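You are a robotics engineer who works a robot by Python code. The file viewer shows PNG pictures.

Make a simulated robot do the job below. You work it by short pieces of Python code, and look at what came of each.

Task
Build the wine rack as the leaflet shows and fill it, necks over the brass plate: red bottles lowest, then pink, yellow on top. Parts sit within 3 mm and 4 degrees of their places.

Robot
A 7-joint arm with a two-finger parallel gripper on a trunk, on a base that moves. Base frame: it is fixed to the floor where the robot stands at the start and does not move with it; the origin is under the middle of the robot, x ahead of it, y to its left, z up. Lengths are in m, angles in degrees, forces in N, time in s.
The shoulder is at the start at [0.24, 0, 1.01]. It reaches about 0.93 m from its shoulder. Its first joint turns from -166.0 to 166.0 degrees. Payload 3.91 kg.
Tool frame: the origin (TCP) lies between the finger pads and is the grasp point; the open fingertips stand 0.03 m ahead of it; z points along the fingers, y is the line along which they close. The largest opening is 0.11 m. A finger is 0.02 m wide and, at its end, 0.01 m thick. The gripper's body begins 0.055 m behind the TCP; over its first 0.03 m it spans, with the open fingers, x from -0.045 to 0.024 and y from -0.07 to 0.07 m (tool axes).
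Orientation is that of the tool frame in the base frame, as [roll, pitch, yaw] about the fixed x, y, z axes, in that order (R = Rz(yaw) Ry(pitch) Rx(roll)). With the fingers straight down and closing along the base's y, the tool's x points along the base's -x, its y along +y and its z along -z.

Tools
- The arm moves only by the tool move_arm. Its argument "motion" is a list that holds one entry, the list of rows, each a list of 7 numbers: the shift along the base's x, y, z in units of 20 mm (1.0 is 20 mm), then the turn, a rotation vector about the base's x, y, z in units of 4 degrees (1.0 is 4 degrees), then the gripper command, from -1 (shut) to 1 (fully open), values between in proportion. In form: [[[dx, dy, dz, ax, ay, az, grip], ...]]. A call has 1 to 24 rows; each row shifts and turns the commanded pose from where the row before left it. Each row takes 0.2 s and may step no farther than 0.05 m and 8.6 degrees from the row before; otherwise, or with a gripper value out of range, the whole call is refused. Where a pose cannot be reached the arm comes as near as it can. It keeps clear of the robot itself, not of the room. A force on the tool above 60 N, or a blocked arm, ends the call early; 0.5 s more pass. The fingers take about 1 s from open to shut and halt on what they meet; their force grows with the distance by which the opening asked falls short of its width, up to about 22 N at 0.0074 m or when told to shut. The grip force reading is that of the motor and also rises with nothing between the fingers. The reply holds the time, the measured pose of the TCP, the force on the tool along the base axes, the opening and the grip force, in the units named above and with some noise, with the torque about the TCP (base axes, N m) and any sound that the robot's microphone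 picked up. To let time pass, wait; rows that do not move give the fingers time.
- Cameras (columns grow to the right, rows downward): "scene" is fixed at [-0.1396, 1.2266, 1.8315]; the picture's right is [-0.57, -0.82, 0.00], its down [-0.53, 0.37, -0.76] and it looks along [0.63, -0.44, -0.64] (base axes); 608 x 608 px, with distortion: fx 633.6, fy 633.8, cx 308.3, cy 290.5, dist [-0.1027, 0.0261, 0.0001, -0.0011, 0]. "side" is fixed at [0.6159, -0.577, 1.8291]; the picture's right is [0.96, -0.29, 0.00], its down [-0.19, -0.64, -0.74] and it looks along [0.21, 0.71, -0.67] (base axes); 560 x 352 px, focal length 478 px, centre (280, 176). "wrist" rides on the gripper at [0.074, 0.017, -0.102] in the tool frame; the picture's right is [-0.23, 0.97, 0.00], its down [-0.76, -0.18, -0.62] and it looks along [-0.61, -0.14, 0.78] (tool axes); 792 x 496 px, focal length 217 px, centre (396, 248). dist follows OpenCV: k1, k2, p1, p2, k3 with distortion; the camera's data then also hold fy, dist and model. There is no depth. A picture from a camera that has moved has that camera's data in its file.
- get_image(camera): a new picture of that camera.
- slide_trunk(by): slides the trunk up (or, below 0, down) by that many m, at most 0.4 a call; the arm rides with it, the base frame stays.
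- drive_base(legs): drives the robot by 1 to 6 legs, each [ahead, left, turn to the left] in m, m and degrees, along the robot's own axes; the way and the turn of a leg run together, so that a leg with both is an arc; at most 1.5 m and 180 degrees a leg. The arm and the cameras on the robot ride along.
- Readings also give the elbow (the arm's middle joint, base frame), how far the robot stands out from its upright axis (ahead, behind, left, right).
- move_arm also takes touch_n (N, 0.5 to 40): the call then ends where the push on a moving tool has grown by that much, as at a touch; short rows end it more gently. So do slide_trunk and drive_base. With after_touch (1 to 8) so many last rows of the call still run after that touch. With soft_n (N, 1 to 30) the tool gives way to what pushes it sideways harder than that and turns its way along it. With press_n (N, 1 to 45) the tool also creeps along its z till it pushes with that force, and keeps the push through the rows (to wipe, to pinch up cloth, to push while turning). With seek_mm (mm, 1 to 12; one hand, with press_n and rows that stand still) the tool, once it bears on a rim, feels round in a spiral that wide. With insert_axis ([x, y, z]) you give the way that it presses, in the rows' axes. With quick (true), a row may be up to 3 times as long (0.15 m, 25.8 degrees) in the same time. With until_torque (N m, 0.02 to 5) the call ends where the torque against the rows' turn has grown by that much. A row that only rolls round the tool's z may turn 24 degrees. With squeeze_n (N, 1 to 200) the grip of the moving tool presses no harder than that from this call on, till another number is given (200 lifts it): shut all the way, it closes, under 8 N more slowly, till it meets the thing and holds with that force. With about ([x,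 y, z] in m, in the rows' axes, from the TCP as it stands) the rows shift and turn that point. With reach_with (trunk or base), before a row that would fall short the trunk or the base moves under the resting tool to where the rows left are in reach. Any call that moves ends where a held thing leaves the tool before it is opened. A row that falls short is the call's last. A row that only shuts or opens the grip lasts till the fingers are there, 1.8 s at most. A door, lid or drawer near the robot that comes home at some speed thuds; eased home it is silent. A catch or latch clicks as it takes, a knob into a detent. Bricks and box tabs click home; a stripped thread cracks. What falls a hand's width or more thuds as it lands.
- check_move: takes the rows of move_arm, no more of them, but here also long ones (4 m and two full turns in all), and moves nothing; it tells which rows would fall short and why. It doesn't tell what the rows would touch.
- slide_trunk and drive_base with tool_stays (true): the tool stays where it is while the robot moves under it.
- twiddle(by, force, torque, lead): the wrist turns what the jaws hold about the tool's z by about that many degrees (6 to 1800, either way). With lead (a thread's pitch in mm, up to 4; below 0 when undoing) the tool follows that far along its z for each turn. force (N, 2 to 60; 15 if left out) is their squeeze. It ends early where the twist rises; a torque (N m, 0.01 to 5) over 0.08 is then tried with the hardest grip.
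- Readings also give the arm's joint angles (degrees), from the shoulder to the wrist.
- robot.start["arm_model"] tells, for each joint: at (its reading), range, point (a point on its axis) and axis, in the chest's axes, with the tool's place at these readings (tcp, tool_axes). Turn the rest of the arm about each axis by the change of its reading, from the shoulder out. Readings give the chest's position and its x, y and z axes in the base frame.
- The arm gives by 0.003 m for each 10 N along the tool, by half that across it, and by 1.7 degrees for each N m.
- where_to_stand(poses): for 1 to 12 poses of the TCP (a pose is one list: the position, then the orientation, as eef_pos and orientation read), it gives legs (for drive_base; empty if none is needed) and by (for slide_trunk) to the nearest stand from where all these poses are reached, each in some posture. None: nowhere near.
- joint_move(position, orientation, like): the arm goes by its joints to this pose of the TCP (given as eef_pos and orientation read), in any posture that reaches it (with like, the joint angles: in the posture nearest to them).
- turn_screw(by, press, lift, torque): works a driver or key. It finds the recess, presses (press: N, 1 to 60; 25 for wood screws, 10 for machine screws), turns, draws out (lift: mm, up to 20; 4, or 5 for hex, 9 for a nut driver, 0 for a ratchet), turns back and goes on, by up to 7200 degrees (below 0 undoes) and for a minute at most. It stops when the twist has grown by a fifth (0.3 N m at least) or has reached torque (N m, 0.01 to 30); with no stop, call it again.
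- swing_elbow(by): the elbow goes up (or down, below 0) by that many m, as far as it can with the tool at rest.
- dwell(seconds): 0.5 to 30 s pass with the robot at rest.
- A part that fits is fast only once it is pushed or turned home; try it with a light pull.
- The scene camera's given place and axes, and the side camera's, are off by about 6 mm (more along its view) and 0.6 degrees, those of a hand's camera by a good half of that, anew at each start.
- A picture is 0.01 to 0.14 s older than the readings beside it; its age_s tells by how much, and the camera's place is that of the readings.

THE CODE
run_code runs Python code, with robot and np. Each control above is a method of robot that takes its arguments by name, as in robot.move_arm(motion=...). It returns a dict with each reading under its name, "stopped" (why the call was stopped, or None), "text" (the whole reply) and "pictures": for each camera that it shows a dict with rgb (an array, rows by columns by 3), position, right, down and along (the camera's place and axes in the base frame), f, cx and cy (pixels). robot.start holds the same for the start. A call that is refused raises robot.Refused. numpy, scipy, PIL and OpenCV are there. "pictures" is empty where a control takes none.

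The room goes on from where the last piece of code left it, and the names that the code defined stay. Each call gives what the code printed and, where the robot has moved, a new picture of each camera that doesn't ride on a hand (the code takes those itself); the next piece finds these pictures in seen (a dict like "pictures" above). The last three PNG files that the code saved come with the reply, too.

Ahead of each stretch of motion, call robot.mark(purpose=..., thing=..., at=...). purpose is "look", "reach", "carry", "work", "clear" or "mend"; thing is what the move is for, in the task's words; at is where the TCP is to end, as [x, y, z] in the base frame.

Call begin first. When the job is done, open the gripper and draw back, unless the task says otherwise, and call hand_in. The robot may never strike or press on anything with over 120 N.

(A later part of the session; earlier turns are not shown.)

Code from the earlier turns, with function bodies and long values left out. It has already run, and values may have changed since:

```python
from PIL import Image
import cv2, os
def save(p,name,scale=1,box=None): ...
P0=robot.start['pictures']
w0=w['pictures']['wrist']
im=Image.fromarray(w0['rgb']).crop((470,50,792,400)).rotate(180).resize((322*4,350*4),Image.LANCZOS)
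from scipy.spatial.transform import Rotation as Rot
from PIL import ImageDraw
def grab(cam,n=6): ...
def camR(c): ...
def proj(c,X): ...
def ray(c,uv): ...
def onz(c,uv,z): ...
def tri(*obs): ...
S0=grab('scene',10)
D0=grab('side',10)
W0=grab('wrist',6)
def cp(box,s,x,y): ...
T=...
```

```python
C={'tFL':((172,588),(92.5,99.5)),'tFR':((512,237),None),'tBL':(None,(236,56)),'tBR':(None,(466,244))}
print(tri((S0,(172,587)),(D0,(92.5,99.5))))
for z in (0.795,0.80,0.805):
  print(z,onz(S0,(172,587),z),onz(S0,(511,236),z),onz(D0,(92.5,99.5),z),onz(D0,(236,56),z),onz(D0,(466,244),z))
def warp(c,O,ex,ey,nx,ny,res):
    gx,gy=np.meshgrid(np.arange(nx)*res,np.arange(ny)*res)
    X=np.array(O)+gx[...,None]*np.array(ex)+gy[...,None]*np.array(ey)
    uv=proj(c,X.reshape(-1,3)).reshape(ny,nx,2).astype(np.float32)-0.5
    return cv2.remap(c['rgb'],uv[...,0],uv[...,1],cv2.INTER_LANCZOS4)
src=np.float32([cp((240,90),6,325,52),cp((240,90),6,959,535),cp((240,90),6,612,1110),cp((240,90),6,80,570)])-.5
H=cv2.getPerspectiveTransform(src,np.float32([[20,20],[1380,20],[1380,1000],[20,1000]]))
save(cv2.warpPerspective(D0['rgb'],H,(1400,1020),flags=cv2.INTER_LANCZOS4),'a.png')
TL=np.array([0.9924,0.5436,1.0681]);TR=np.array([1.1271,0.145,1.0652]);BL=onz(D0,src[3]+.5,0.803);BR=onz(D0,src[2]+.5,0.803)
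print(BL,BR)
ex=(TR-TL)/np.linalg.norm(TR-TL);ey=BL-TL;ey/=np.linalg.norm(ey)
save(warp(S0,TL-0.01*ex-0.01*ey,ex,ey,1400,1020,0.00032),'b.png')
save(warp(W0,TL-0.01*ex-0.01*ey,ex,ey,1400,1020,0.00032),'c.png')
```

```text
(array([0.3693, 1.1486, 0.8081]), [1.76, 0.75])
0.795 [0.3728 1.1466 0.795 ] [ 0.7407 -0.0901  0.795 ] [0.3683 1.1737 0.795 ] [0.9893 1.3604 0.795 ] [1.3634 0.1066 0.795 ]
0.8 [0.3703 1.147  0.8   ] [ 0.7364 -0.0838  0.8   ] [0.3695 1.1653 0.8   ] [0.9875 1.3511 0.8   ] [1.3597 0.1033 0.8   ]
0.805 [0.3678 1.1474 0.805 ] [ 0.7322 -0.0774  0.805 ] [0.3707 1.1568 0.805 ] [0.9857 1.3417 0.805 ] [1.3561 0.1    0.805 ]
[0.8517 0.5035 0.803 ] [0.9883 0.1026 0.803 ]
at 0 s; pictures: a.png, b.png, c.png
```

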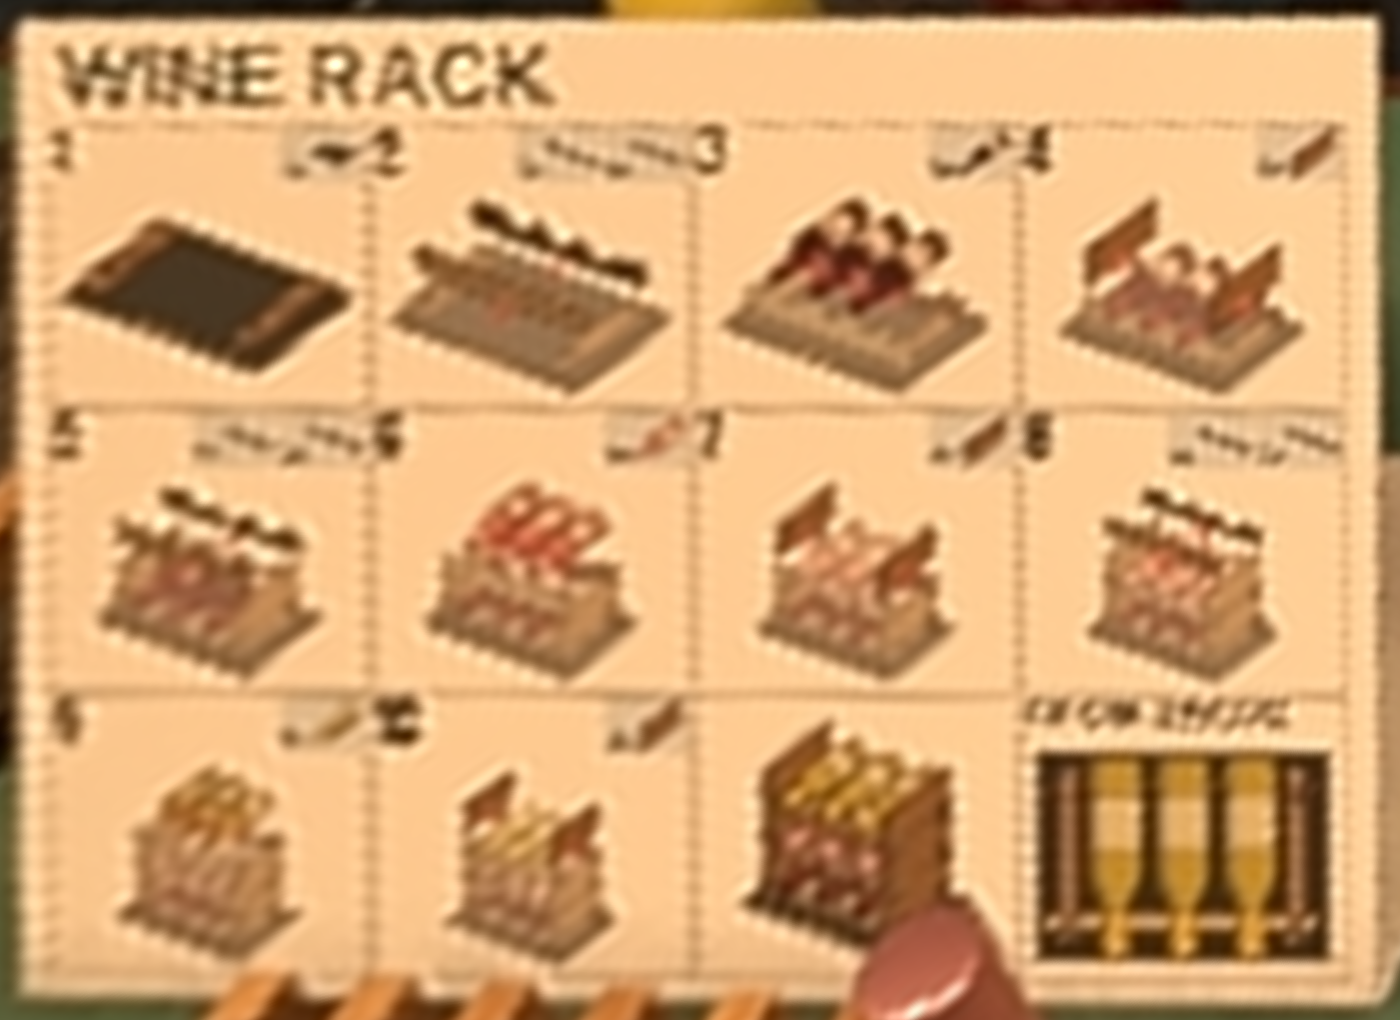

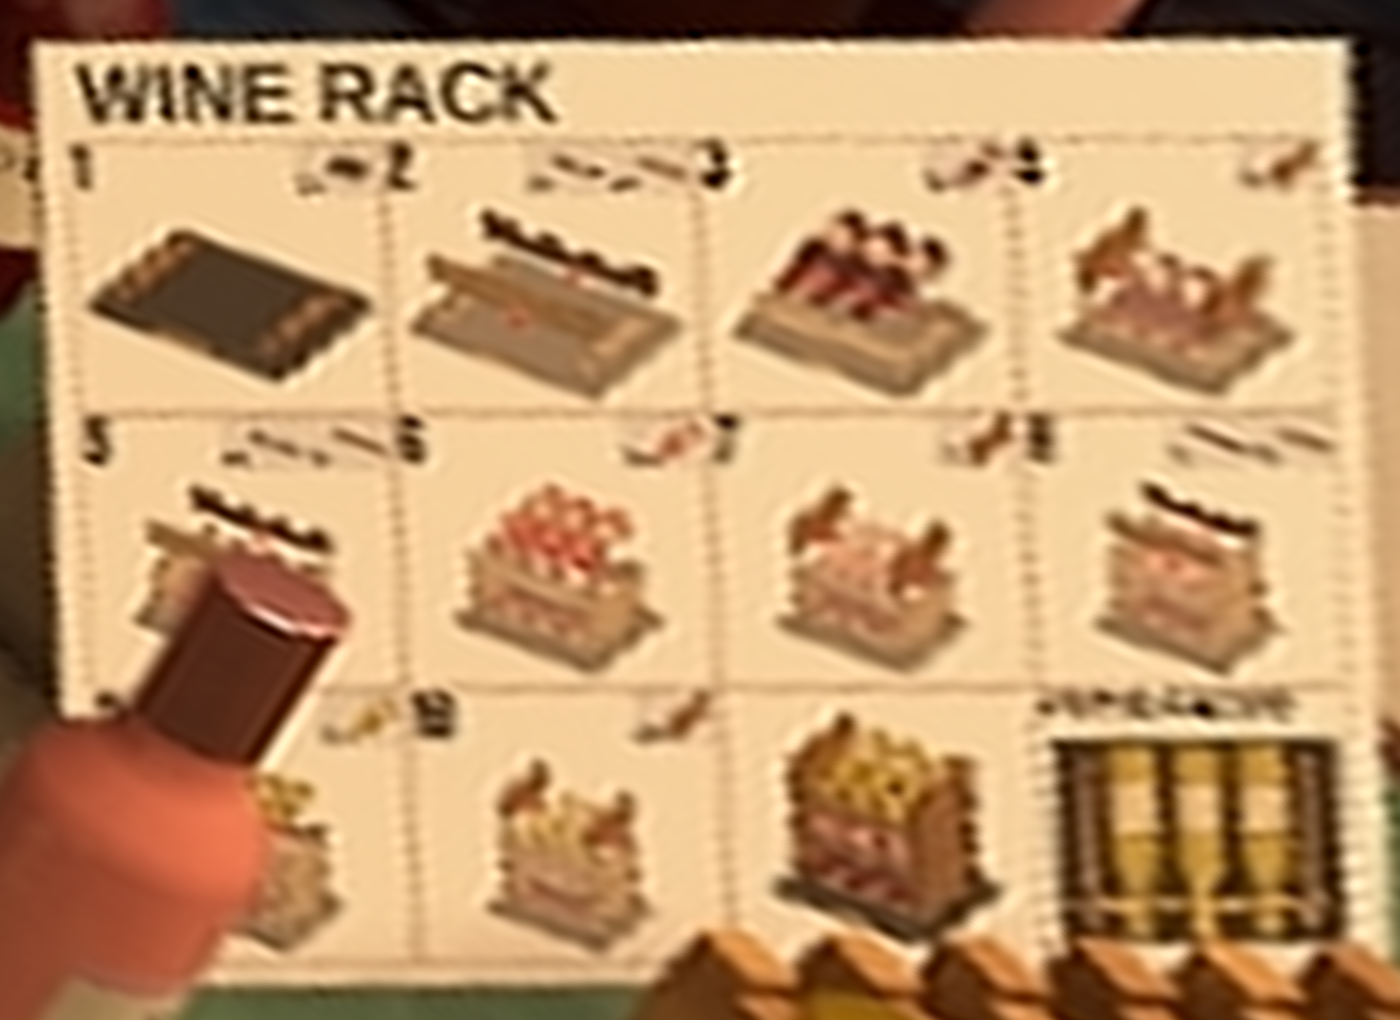

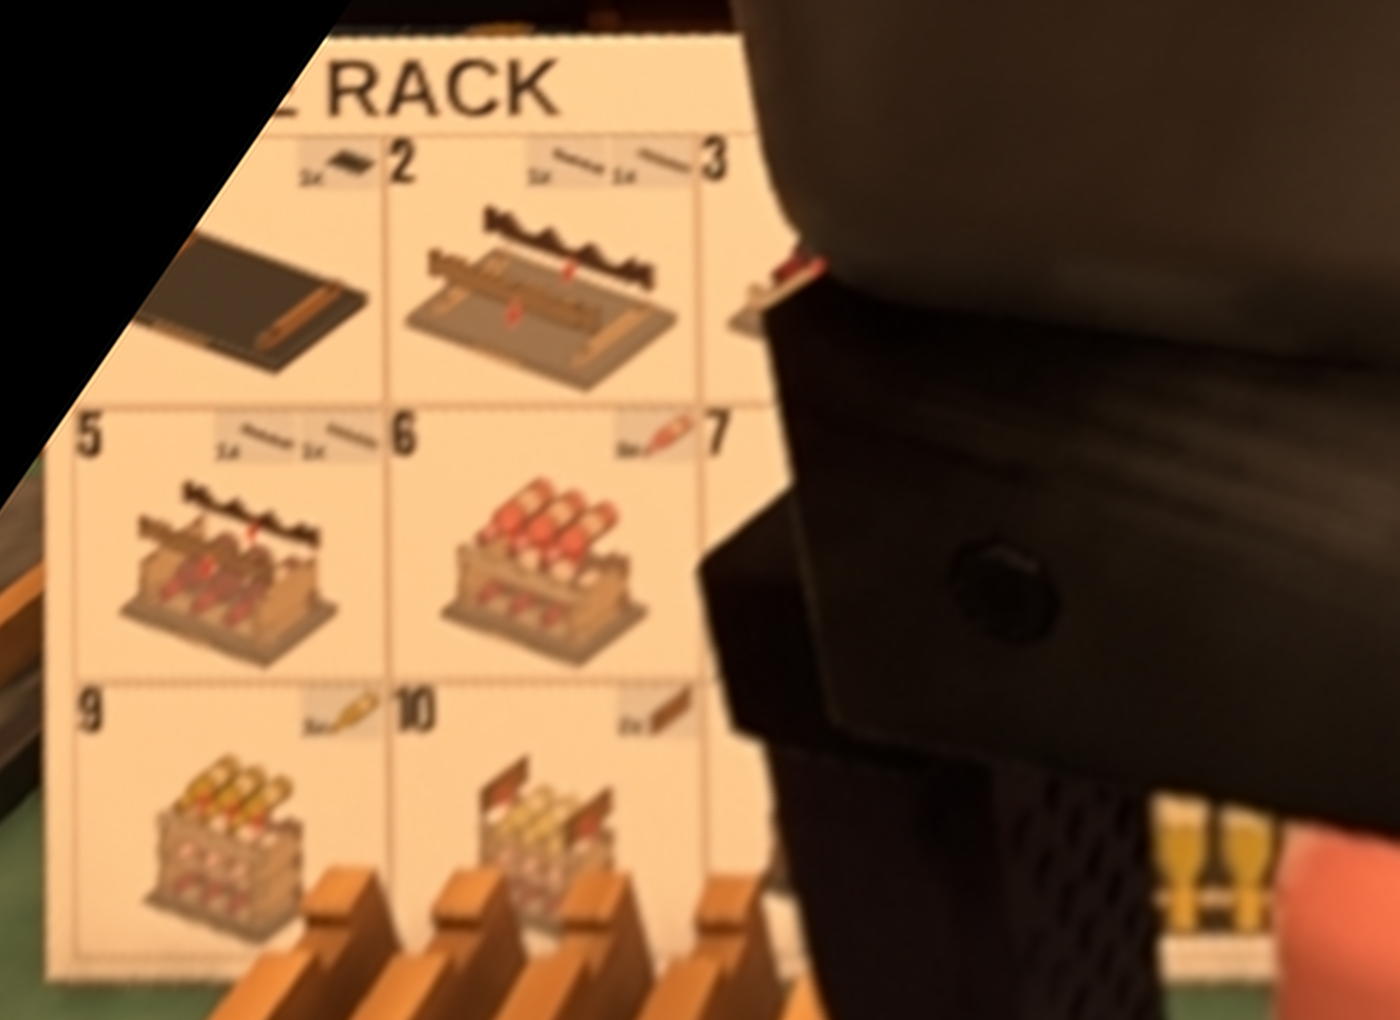

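```python
TH=np.radians(16.6); TO=np.array([0.370,1.147,0.])
U=np.array([np.cos(TH),np.sin(TH),0]);V=np.array([-np.sin(TH),np.cos(TH),0]);Z=np.array([0,0,1.])
RT=np.array([U,V,Z]).T
def t2w(p): return TO+np.array(p,float)@RT.T
def w2t(p): return (np.array(p,float)-TO)@RT
for k,(a,b) in T.items(): print(k,w2t(tri((S0,a),(D0,b))[0]))
more={'redB':((305.8,310.5),(151,97)),'yelC':((256.3,162.5),(346.7,106.7)),'pinkC':((349.3,115.3),(441.5,184.5))}
for k,(a,b) in more.items(): 
    X,e=tri((S0,a),(D0,b));print(k,w2t(X),e)
print('robot',w2t([0,0,0]))
def topview(c,z,u0,u1,v0,v1,res=0.001,grid=0.1):
    # image up = +u, image right = -v
    im=warp(c,t2w([u1,v1,z]),-V,-U,int((v1-v0)/res),int((u1-u0)/res),res)
    im=Image.fromarray(im);d=ImageDraw.Draw(im)
    if grid:
        for u in np.arange(np.ceil(u0/grid)*grid,u1,grid):
            y=(u1-u)/res;d.line([(0,y),(12,y)],fill=(0,255,255));d.text((14,y-5),'%.2f'%u,fill=(0,255,255))
            for v in np.arange(np.ceil(v0/grid)*grid,v1,grid):
                x=(v1-v)/res;d.line([(x-2,y),(x+2,y)],fill=(0,255,255));d.line([(x,y-2),(x,y+2)],fill=(0,255,255))
        for v in np.arange(np.ceil(v0/grid)*grid,v1,grid):
            x=(v1-v)/res;d.line([(x,0),(x,12)],fill=(0,255,255));d.text((x+2,14),'%.2f'%v,fill=(0,255,255))
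    return im
topview(S0,0.803,-0.1,0.75,-1.4,0.1).save('a.png')
topview(D0,0.803,-0.1,0.75,-1.4,0.1).save('b.png')
```

```text
redA [ 0.2752 -0.5512  1.037 ]
pinkA [ 0.2319 -0.6904  1.0359]
yelA [ 0.0985 -0.7256  1.0374]
pinkB [ 0.1731 -1.1845  1.0328]
yelB [ 0.068  -1.2314  1.0329]
redC [ 0.5916 -0.9457  1.0351]
leafTL [ 0.4241 -0.7561  1.0681]
leafTR [ 0.4393 -1.1765  1.0652]
baseFL [ 0.3357 -0.3446  0.8234]
baseFR [ 0.3367 -0.6865  0.8234]
stand1 [ 0.0416 -0.0975  0.8109]
stand2 [ 0.0434 -0.4026  0.8069]
redB [ 0.0952 -0.4678  1.0361] [1.35, 0.83]
yelC [ 0.5576 -0.8363  1.0353] [1.61, 1.42]
pinkC [ 0.5391 -1.2238  1.033 ] [1.08, 1.31]
robot [-0.6823 -0.9935  0.    ]
at 0 s; pictures: a.png, b.png
```

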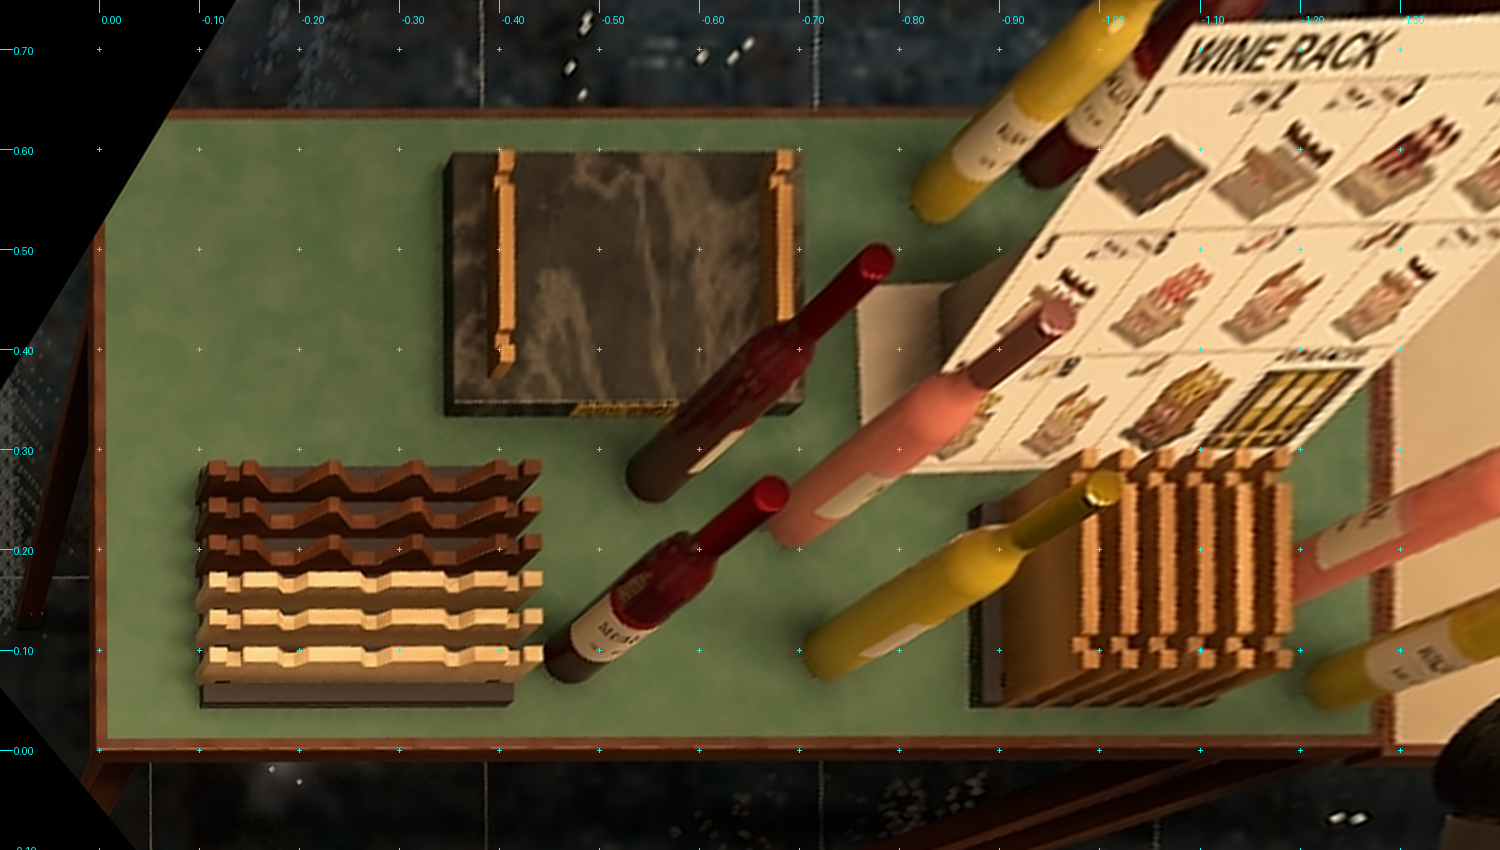

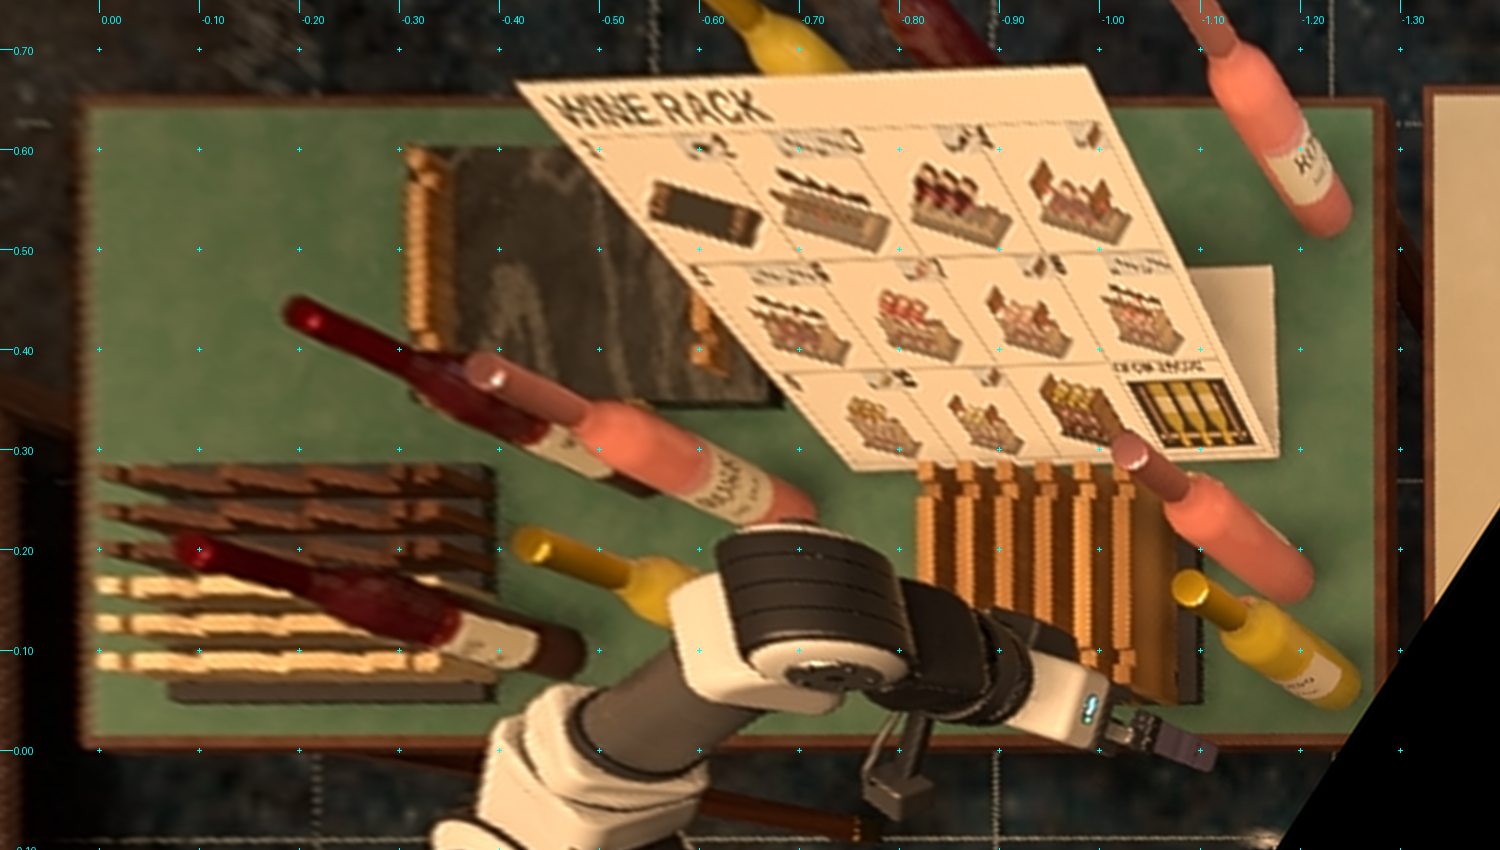

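```python
for uv in [(552,583),(606,522),(448,415),(466,393),(88,572)]:
    X=onz(S0,uv,0.0);print(uv,X,w2t(X))
X=onz(D0,(145,236),0);print(X,w2t(X))
def bright(a,g=0.6): return (255*(a/255.)**g).astype(np.uint8)
save(bright(S0['rgb']),'a.png',4,(400,330,608,608))
save(bright(D0['rgb']),'b.png',4,(0,130,270,352))
save(bright(W0['rgb']),'c.png',1.6)
```

```text
(552, 583) [0.1277 0.1601 0.    ] [-0.5141 -0.8765  0.    ]
(606, 522) [ 0.155  -0.1415  0.    ] [-0.5741 -1.1734  0.    ]
(448, 415) [ 0.7742 -0.0296  0.    ] [ 0.0512 -1.2431  0.    ]
(466, 393) [ 0.8112 -0.1602  0.    ] [ 0.0494 -1.3788  0.    ]
(88, 572) [0.9471 1.2767 0.    ] [ 0.5901 -0.0406  0.    ]
[0.4218 1.1404 0.    ] [ 0.0477 -0.0211  0.    ]
at 0 s; pictures: a.png, b.png, c.png
```

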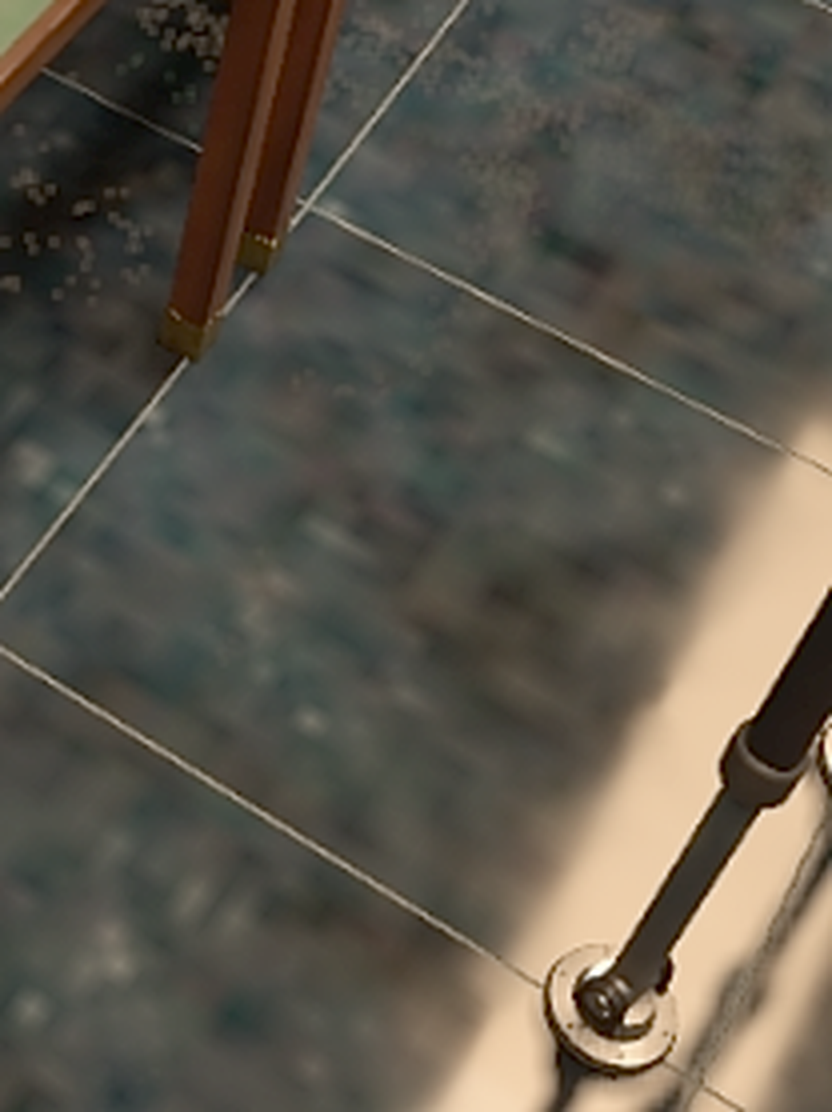

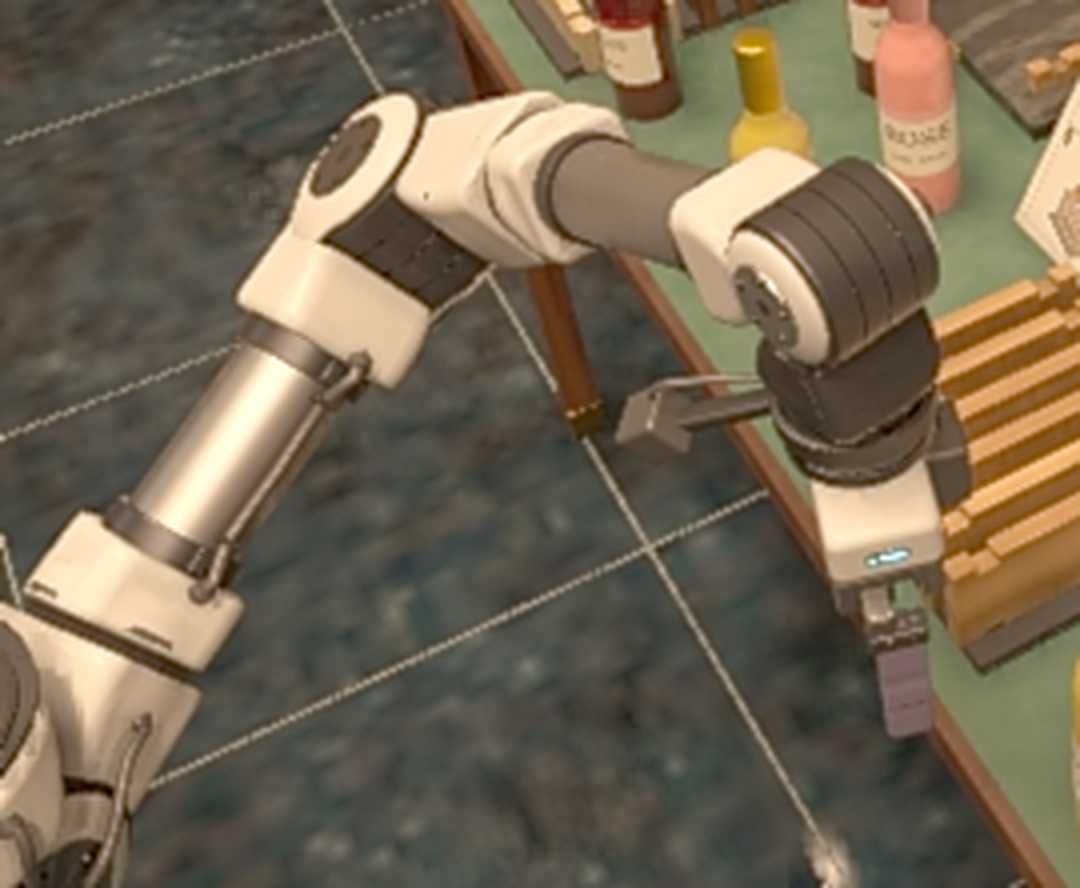

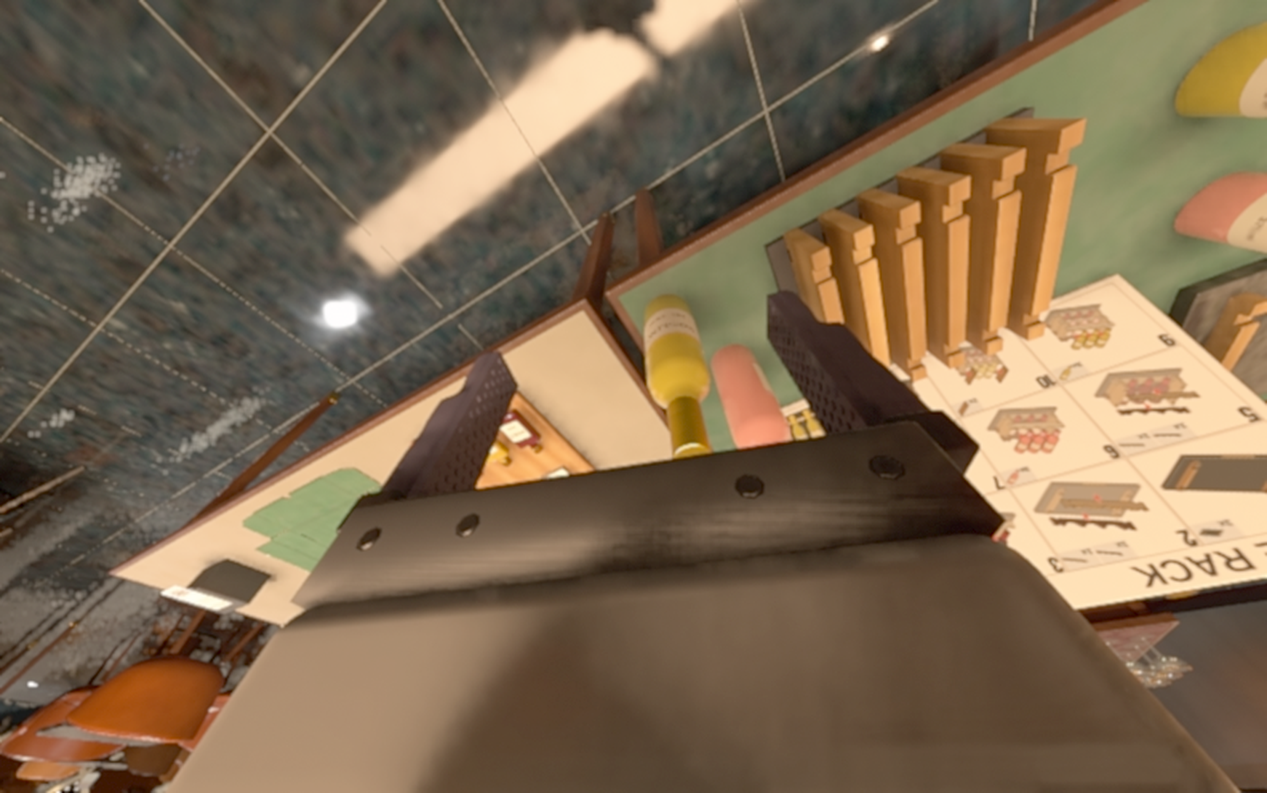

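```python
AM=robot.start['arm_model']
Q0=np.array(AM['at']);QR=np.array(AM['range']);AP=np.array(AM['point']);AX=np.array(AM['axis']);AX/=np.linalg.norm(AX,axis=1)[:,None]
TCP0=np.array(AM['tcp']);TA0=np.array(AM['tool_axes']).T
def rod(a,t):
    K=np.array([[0,-a[2],a[1]],[a[2],0,-a[0]],[-a[1],a[0],0]]);return np.eye(3)+np.sin(t)*K+(1-np.cos(t))*K@K
def fk(q,full=False):
    R=np.eye(3);p=np.zeros(3);pts=[];axs=[]
    for i in range(7):
        pts.append(R@AP[i]+p);axs.append(R@AX[i])
        Ri=rod(AX[i],np.radians(q[i]-Q0[i]))
        p=p+R@(AP[i]-Ri@AP[i]);R=R@Ri
    if full: return R@TCP0+p,R@TA0,np.array(pts),np.array(axs)
    return R@TCP0+p,R@TA0
p,R,pts,axs=fk(np.zeros(7),True);print(p,R,pts,axs,sep='\n')
p,R,pts,axs=fk([0,90,0,90,0,0,0],True);print(p,R,pts,axs,sep='\n')
print(robot.start['text'])
def ori(R): return Rot.from_matrix(R).as_euler('xyz',degrees=True)
def Rof(o): return Rot.from_euler('xyz',o,degrees=True).as_matrix()
def toolR(z,y):
    z=np.array(z,float);z/=np.linalg.norm(z);y=np.array(y,float);y=y-z*(y@z);y/=np.linalg.norm(y);return np.array([np.cross(y,z),y,z]).T
poses=[list(t2w([0.555,-0.515,0.88]))+list(ori(toolR(-Z,U))),list(t2w([0.075,-0.25,0.86]))+list(ori(toolR(-Z,U))),list(t2w([0.15,-1.1,0.89]))+list(ori(toolR(-Z,V)))]
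print(robot.where_to_stand(poses=poses))
```

```text
[ 0.1     0.0001 -0.9249]
[[-1.      0.     -0.0001]
 [ 0.      1.      0.    ]
 [ 0.0001  0.     -1.    ]]
[[ 0.1     0.      0.1   ]
 [ 0.1     0.      0.    ]
 [ 0.1     0.0001 -0.108 ]
 [ 0.1353  0.     -0.36  ]
 [ 0.1     0.     -0.4752]
 [ 0.1    -0.     -0.7199]
 [ 0.1     0.     -0.7899]]
[[ 0.      0.     -1.    ]
 [ 0.0001 -1.      0.    ]
 [-0.     -0.0001 -1.    ]
 [ 0.     -1.     -0.    ]
 [ 0.     -0.     -1.    ]
 [ 0.     -1.      0.0001]
 [-0.0001  0.     -1.    ]]
[0.4952 0.0001 0.6003]
[[ 1.     -0.0001  0.0001]
 [ 0.0001  1.     -0.    ]
 [-0.0001  0.      1.    ]]
[[ 0.1     0.      0.1   ]
 [ 0.1     0.      0.    ]
 [ 0.208   0.0001 -0.    ]
 [ 0.46    0.      0.0353]
 [ 0.4953  0.      0.1505]
 [ 0.4953  0.      0.3953]
 [ 0.4953  0.      0.4653]]
[[ 0.      0.     -1.    ]
 [ 0.0001 -1.      0.    ]
 [ 1.     -0.     -0.    ]
 [ 0.0001 -1.     -0.    ]
 [-0.     -0.0001  1.    ]
 [ 0.0001 -1.     -0.0001]
 [ 0.0001 -0.      1.    ]]
time_s: 0.0
eef_pos: [0.6654, -0.0336, 1.1027]
orientation: [180.0, -0.1, -179.9]
contact_force: [0.7, 0.4, 0.5]
ft_torque: [-0.01, 0.01, 0.01]
gripper_width: 0.1098
grasp_force: 0.0
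joint angles: [-49.9, 110.7, 61.2, 99.1, 62.9, 112.9, 119.8]
elbow: [0.4792, 0.2322, 1.1555]
trunk travel left (down, up): [-0.525, 0.157]
robot x, y, heading: [0.0002, 0.001, 0.2]
stands out: [0.715, 0.34, 0.34, 0.34]
chest position: [0.1399, 0.0001, 1.0098]
chest axes: [[1.0, 0.0, 0.0], [0.0, 1.0, 0.0], [0.0, 0.0, 1.0]]
{'stopped': None, 'text': 'legs: [[0.375, 0.45, 0.0]]\nby: 0.0', 'legs': [[0.375, 0.45, 0.0]], 'by': 0.0, 'pictures': {}}
at 0 s; pictures: scene, side
```

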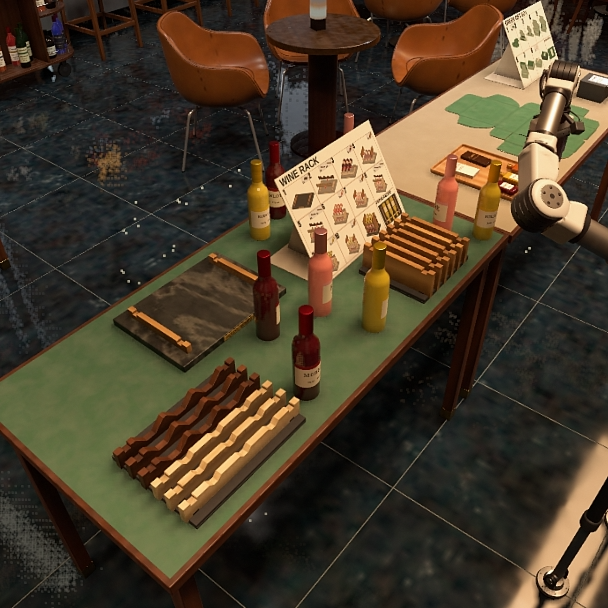

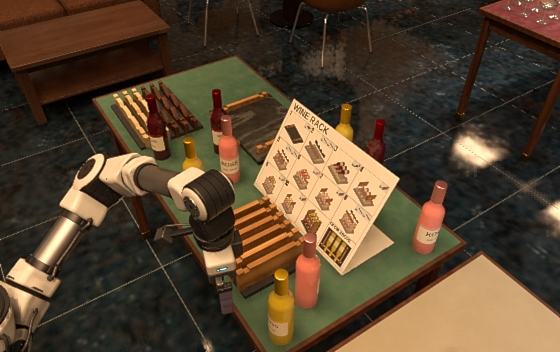

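```python
LOG=[]
def show(r):
    print('t',r['time_s'],'stop',r['stopped'],'| uvz',w2t(r['eef_pos']),'ori',r['orientation'],'F',r['contact_force'],'T',r['ft_torque'],'w',r['gripper_width'],'g',r['grasp_force'])
    print('   q',r['joint angles'],'elbow',w2t(r['elbow']),'chest',w2t(r['chest position']),'base',r['robot x, y, heading'])
last=robot.start
def leg_to(uv,head_t,r=None):
    r=r or last
    cx=np.array(r['chest axes'][0]);h=np.arctan2(cx[1],cx[0]);c=np.array(r['chest position'])-0.14*cx
    D=(t2w([uv[0],uv[1],0])-c)[:2];th=TH+np.radians(head_t)-h
    a=-(h+th/2);L=np.array([[np.cos(a),-np.sin(a)],[np.sin(a),np.cos(a)]])@D/np.sinc(th/2/np.pi)
    return [float(L[0]),float(L[1]),float(np.degrees(th))]
leg=leg_to((-0.44,-0.55),0);print(leg)
robot.mark(purpose='reach',thing='dark rail',at=[float(x) for x in t2w([0.225,-0.585,1.25])])
last=robot.slide_trunk(by=0.15);show(last)
W1=grab('wrist',4);R1=last
last=robot.drive_base(legs=[leg]);show(last);print(last['text'])
W2=grab('wrist',4);R2=last
S2=grab('scene',6);D2=grab('side',6)
save(W2,'w.png',1.6);save(bright(S2['rgb']),'a.png',2)
```

```text
[0.17640652234908655, 0.4753658409253541, 16.6]
t 2.4 stop None | uvz [-0.0537 -1.2156  1.2524] ori [180.0, -0.1, -179.9] F [0.3, -0.2, 0.1] T [-0.02, 0.01, -0.04] w 0.1098 g 0.1
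   q [-49.8, 110.7, 61.2, 99.1, 62.8, 112.9, 119.8] elbow [-0.1572 -0.9046  1.3018] chest [-0.5483 -1.0342  1.1586] base [0.0002, 0.001, 0.2]
t 6.6 stop None | uvz [ 0.2287 -0.5867  1.2538] ori [-179.9, 0.0, -163.8] F [0.4, 0.4, -0.2] T [0.02, -0.02, 0.01] w 0.1098 g 0.0
   q [-49.8, 110.7, 61.1, 99.0, 62.8, 113.0, 119.8] elbow [ 0.0434 -0.3186  1.3023] chest [-0.2973 -0.5495  1.1592] base [0.1052, 0.4955, 16.1]
time_s: 6.6
eef_pos: [0.7568, 0.6501, 1.2538]
orientation: [-179.9, 0.0, -163.8]
contact_force: [0.4, 0.4, -0.2]
ft_torque: [0.02, -0.02, 0.01]
gripper_width: 0.1098
grasp_force: 0.0
joint angles: [-49.8, 110.7, 61.1, 99.0, 62.8, 113.0, 119.8]
elbow: [0.5026, 0.8541, 1.3023]
trunk travel left (down, up): [-0.674, 0.008]
robot x, y, heading: [0.1052, 0.4955, 16.1]
stands out: [0.715, 0.34, 0.34, 0.34]
chest position: [0.2421, 0.5355, 1.1592]
chest axes: [[0.9603, 0.2789, 0.0], [-0.2789, 0.9603, 0.0003], [0.0001, -0.0003, 1.0]]
at 7 s; pictures: scene, side, w.png, a.png
```

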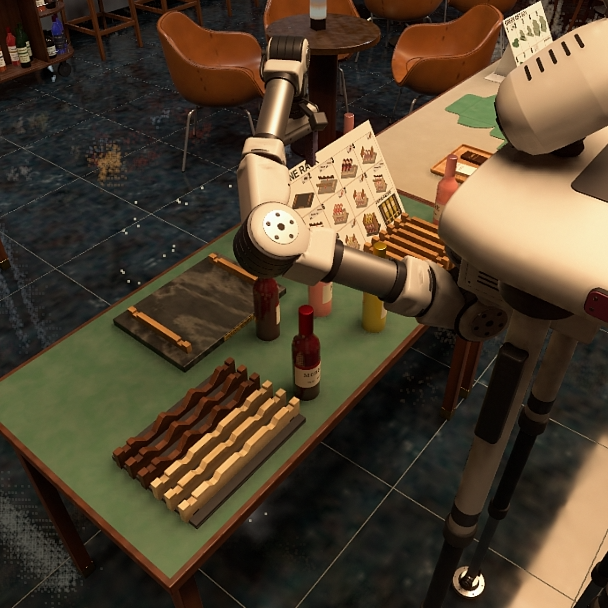

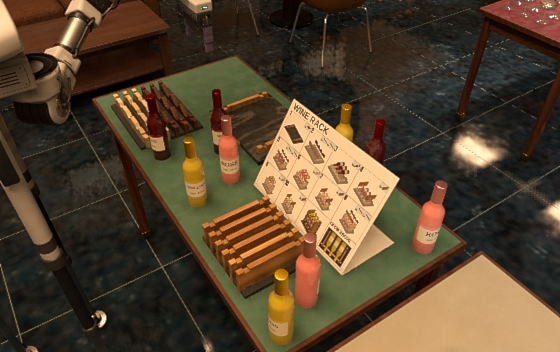

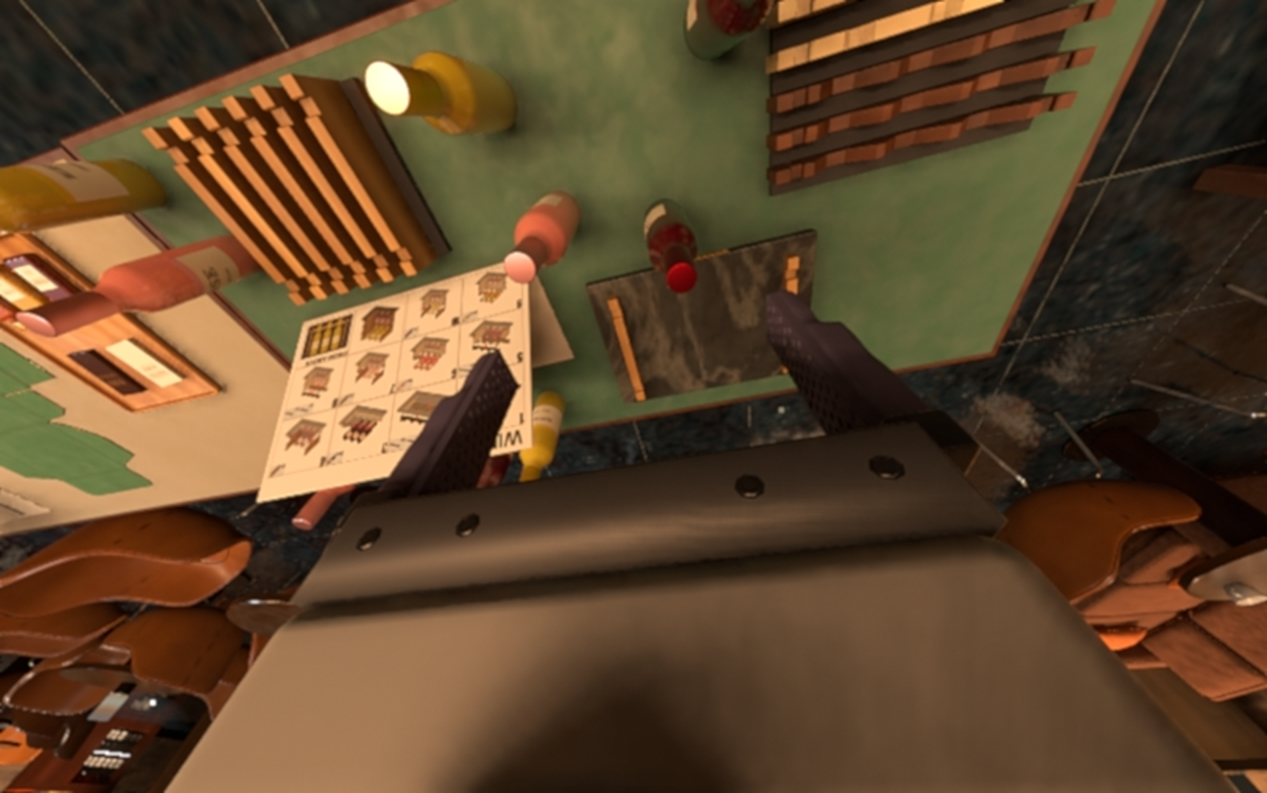

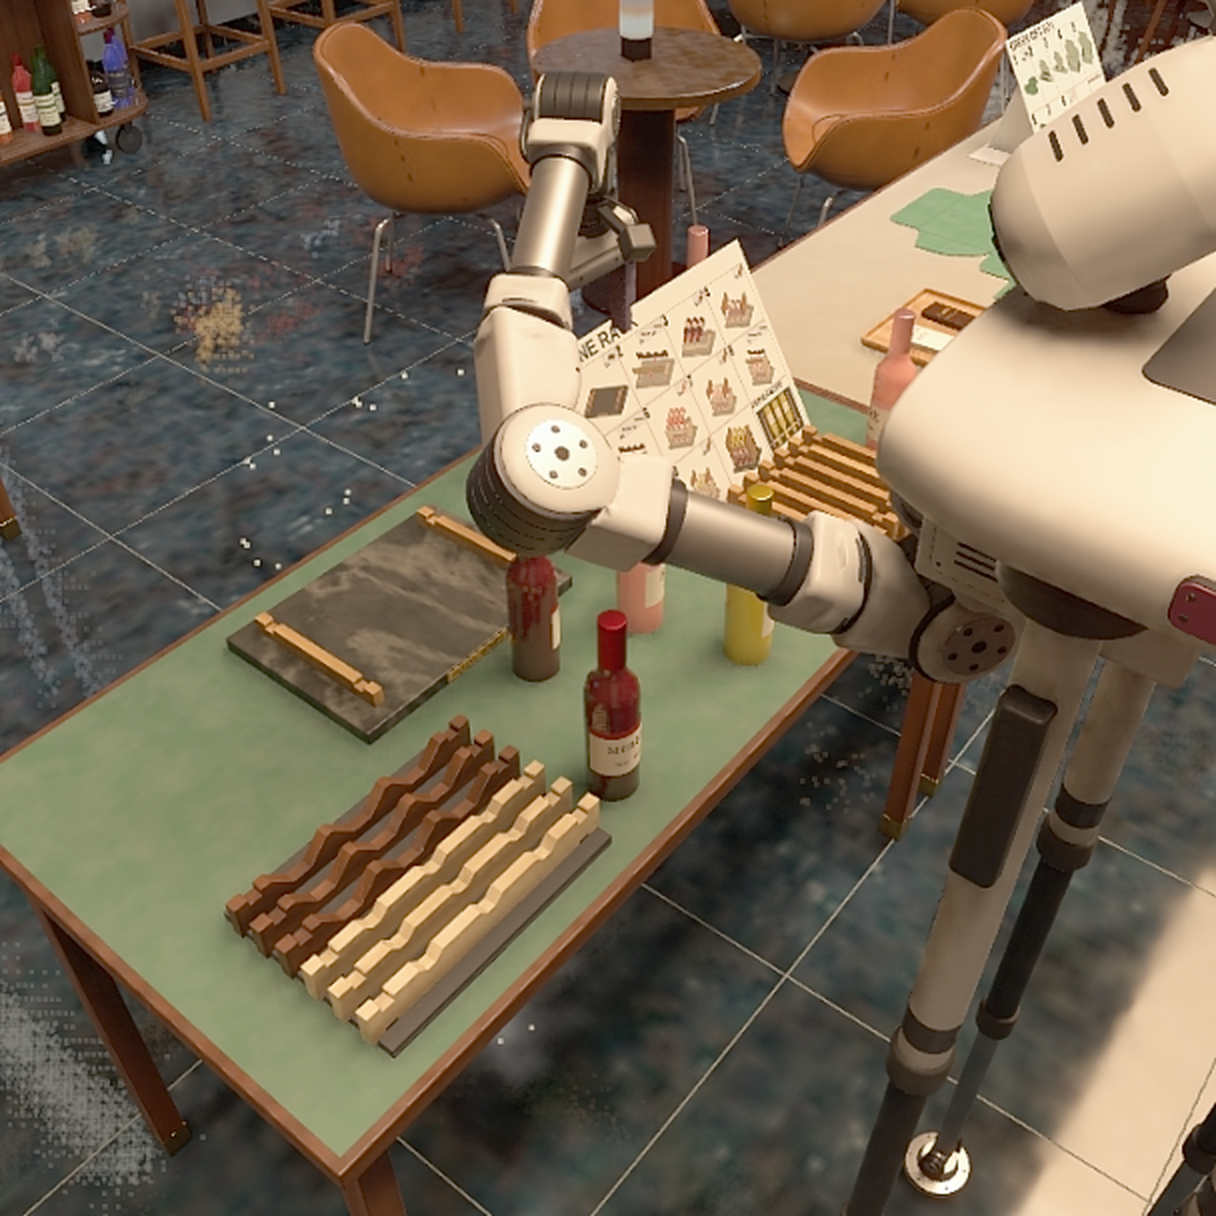

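```python
print({a:b for a,b in W2.items() if a!='rgb'})
for i in range(3):
    q=robot.get_image(camera='wrist');print(q['pictures']['wrist']['position'],q['pictures']['wrist']['along'],q['taken'],q['text'])
def mount(W,r):
    R=Rof(r['orientation']);return R.T@(W['position']-np.array(r['eef_pos'])),camR(W)@R
for W,r in((W0,robot.start),(W1,R1),(W2,R2)): print(*mount(W,r))
def overlay(c,box,s,lines=[],pts=[],g=1.0,col=(0,255,255),name=None):
    a=c['rgb'] if g==1 else bright(c['rgb'],g)
    im=Image.fromarray(a).crop(box);im=im.resize((int(im.width*s),int(im.height*s)),Image.BICUBIC);d=ImageDraw.Draw(im)
    for L in lines:
        L=np.array(L,float)
        if len(L)<2: continue
        q=(L-c['position'])@c['along']
        if (q<0.005).any(): continue
        uv=(proj(c,L)-box[:2])*s;d.line([tuple(x) for x in uv],fill=col,width=1)
    for X in pts:
        x,y=(proj(c,X)[0]-box[:2])*s;d.line([(x-4,y),(x+4,y)],fill=(255,0,255));d.line([(x,y-4),(x,y+4)],fill=(255,0,255))
    if name: im.save(name)
    return im
def boxl(lo,hi):
    x0,y0,z0=lo;x1,y1,z1=hi
    return [np.array(l) for l in ([[x0,y0,z0],[x1,y0,z0],[x1,y1,z0],[x0,y1,z0],[x0,y0,z0]],[[x0,y0,z1],[x1,y0,z1],[x1,y1,z1],[x0,y1,z1],[x0,y0,z1]],[[x0,y0,z0],[x0,y0,z1]],[[x1,y0,z0],[x1,y0,z1]],[[x1,y1,z0],[x1,y1,z1]],[[x0,y1,z0],[x0,y1,z1]])]
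G=boxl((-.01,.055,-.03),(.01,.065,.03))+boxl((-.01,-.065,-.03),(.01,-.055,.03))+boxl((-.045,-.07,-.085),(.024,.07,-.055))
def tow(L,r): 
    R=Rof(r['orientation']);return [l@R.T+np.array(r['eef_pos']) for l in L]
overlay(W0,(170,160,680,420),2.8,tow(G,robot.start),g=0.5,name='a.png')
overlay(D0,(140,200,270,330),8,tow(G,robot.start),g=0.6,name='b.png')
overlay(S2,(240,20,350,180),7,tow(G,R2),g=0.6,name='c.png')
```

```text
{'position': array([0.6801, 0.6466, 1.3541]), 'right': array([-0.0534,  0.9986, -0.0007]), 'down': array([0.7814, 0.0423, 0.6226]), 'along': array([ 0.6217,  0.0326, -0.7826]), 'f': 216.6, 'cx': 396.0, 'cy': 248.0, 'age_s': 0.048}
[0.6801 0.6466 1.3541] [ 0.6217  0.0326 -0.7826]  taken
[0.6801 0.6466 1.3541] [ 0.6217  0.0326 -0.7826]  taken
[0.6801 0.6466 1.3541] [ 0.6217  0.0326 -0.7826]  taken
[ 0.0752  0.0181 -0.1015] [[-0.2284  0.9736 -0.0006]
 [-0.7604 -0.1787 -0.6244]
 [-0.608  -0.1422  0.7811]]
[ 0.0747  0.0176 -0.102 ] [[-0.2286  0.9735  0.0007]
 [-0.7606 -0.1782 -0.6243]
 [-0.6077 -0.1432  0.7812]]
[ 0.0746  0.0179 -0.1003] [[-0.2273  0.9738 -0.0009]
 [-0.7622 -0.1785 -0.6223]
 [-0.6061 -0.1407  0.7828]]
at 7 s; pictures: a.png, b.png, c.png
```

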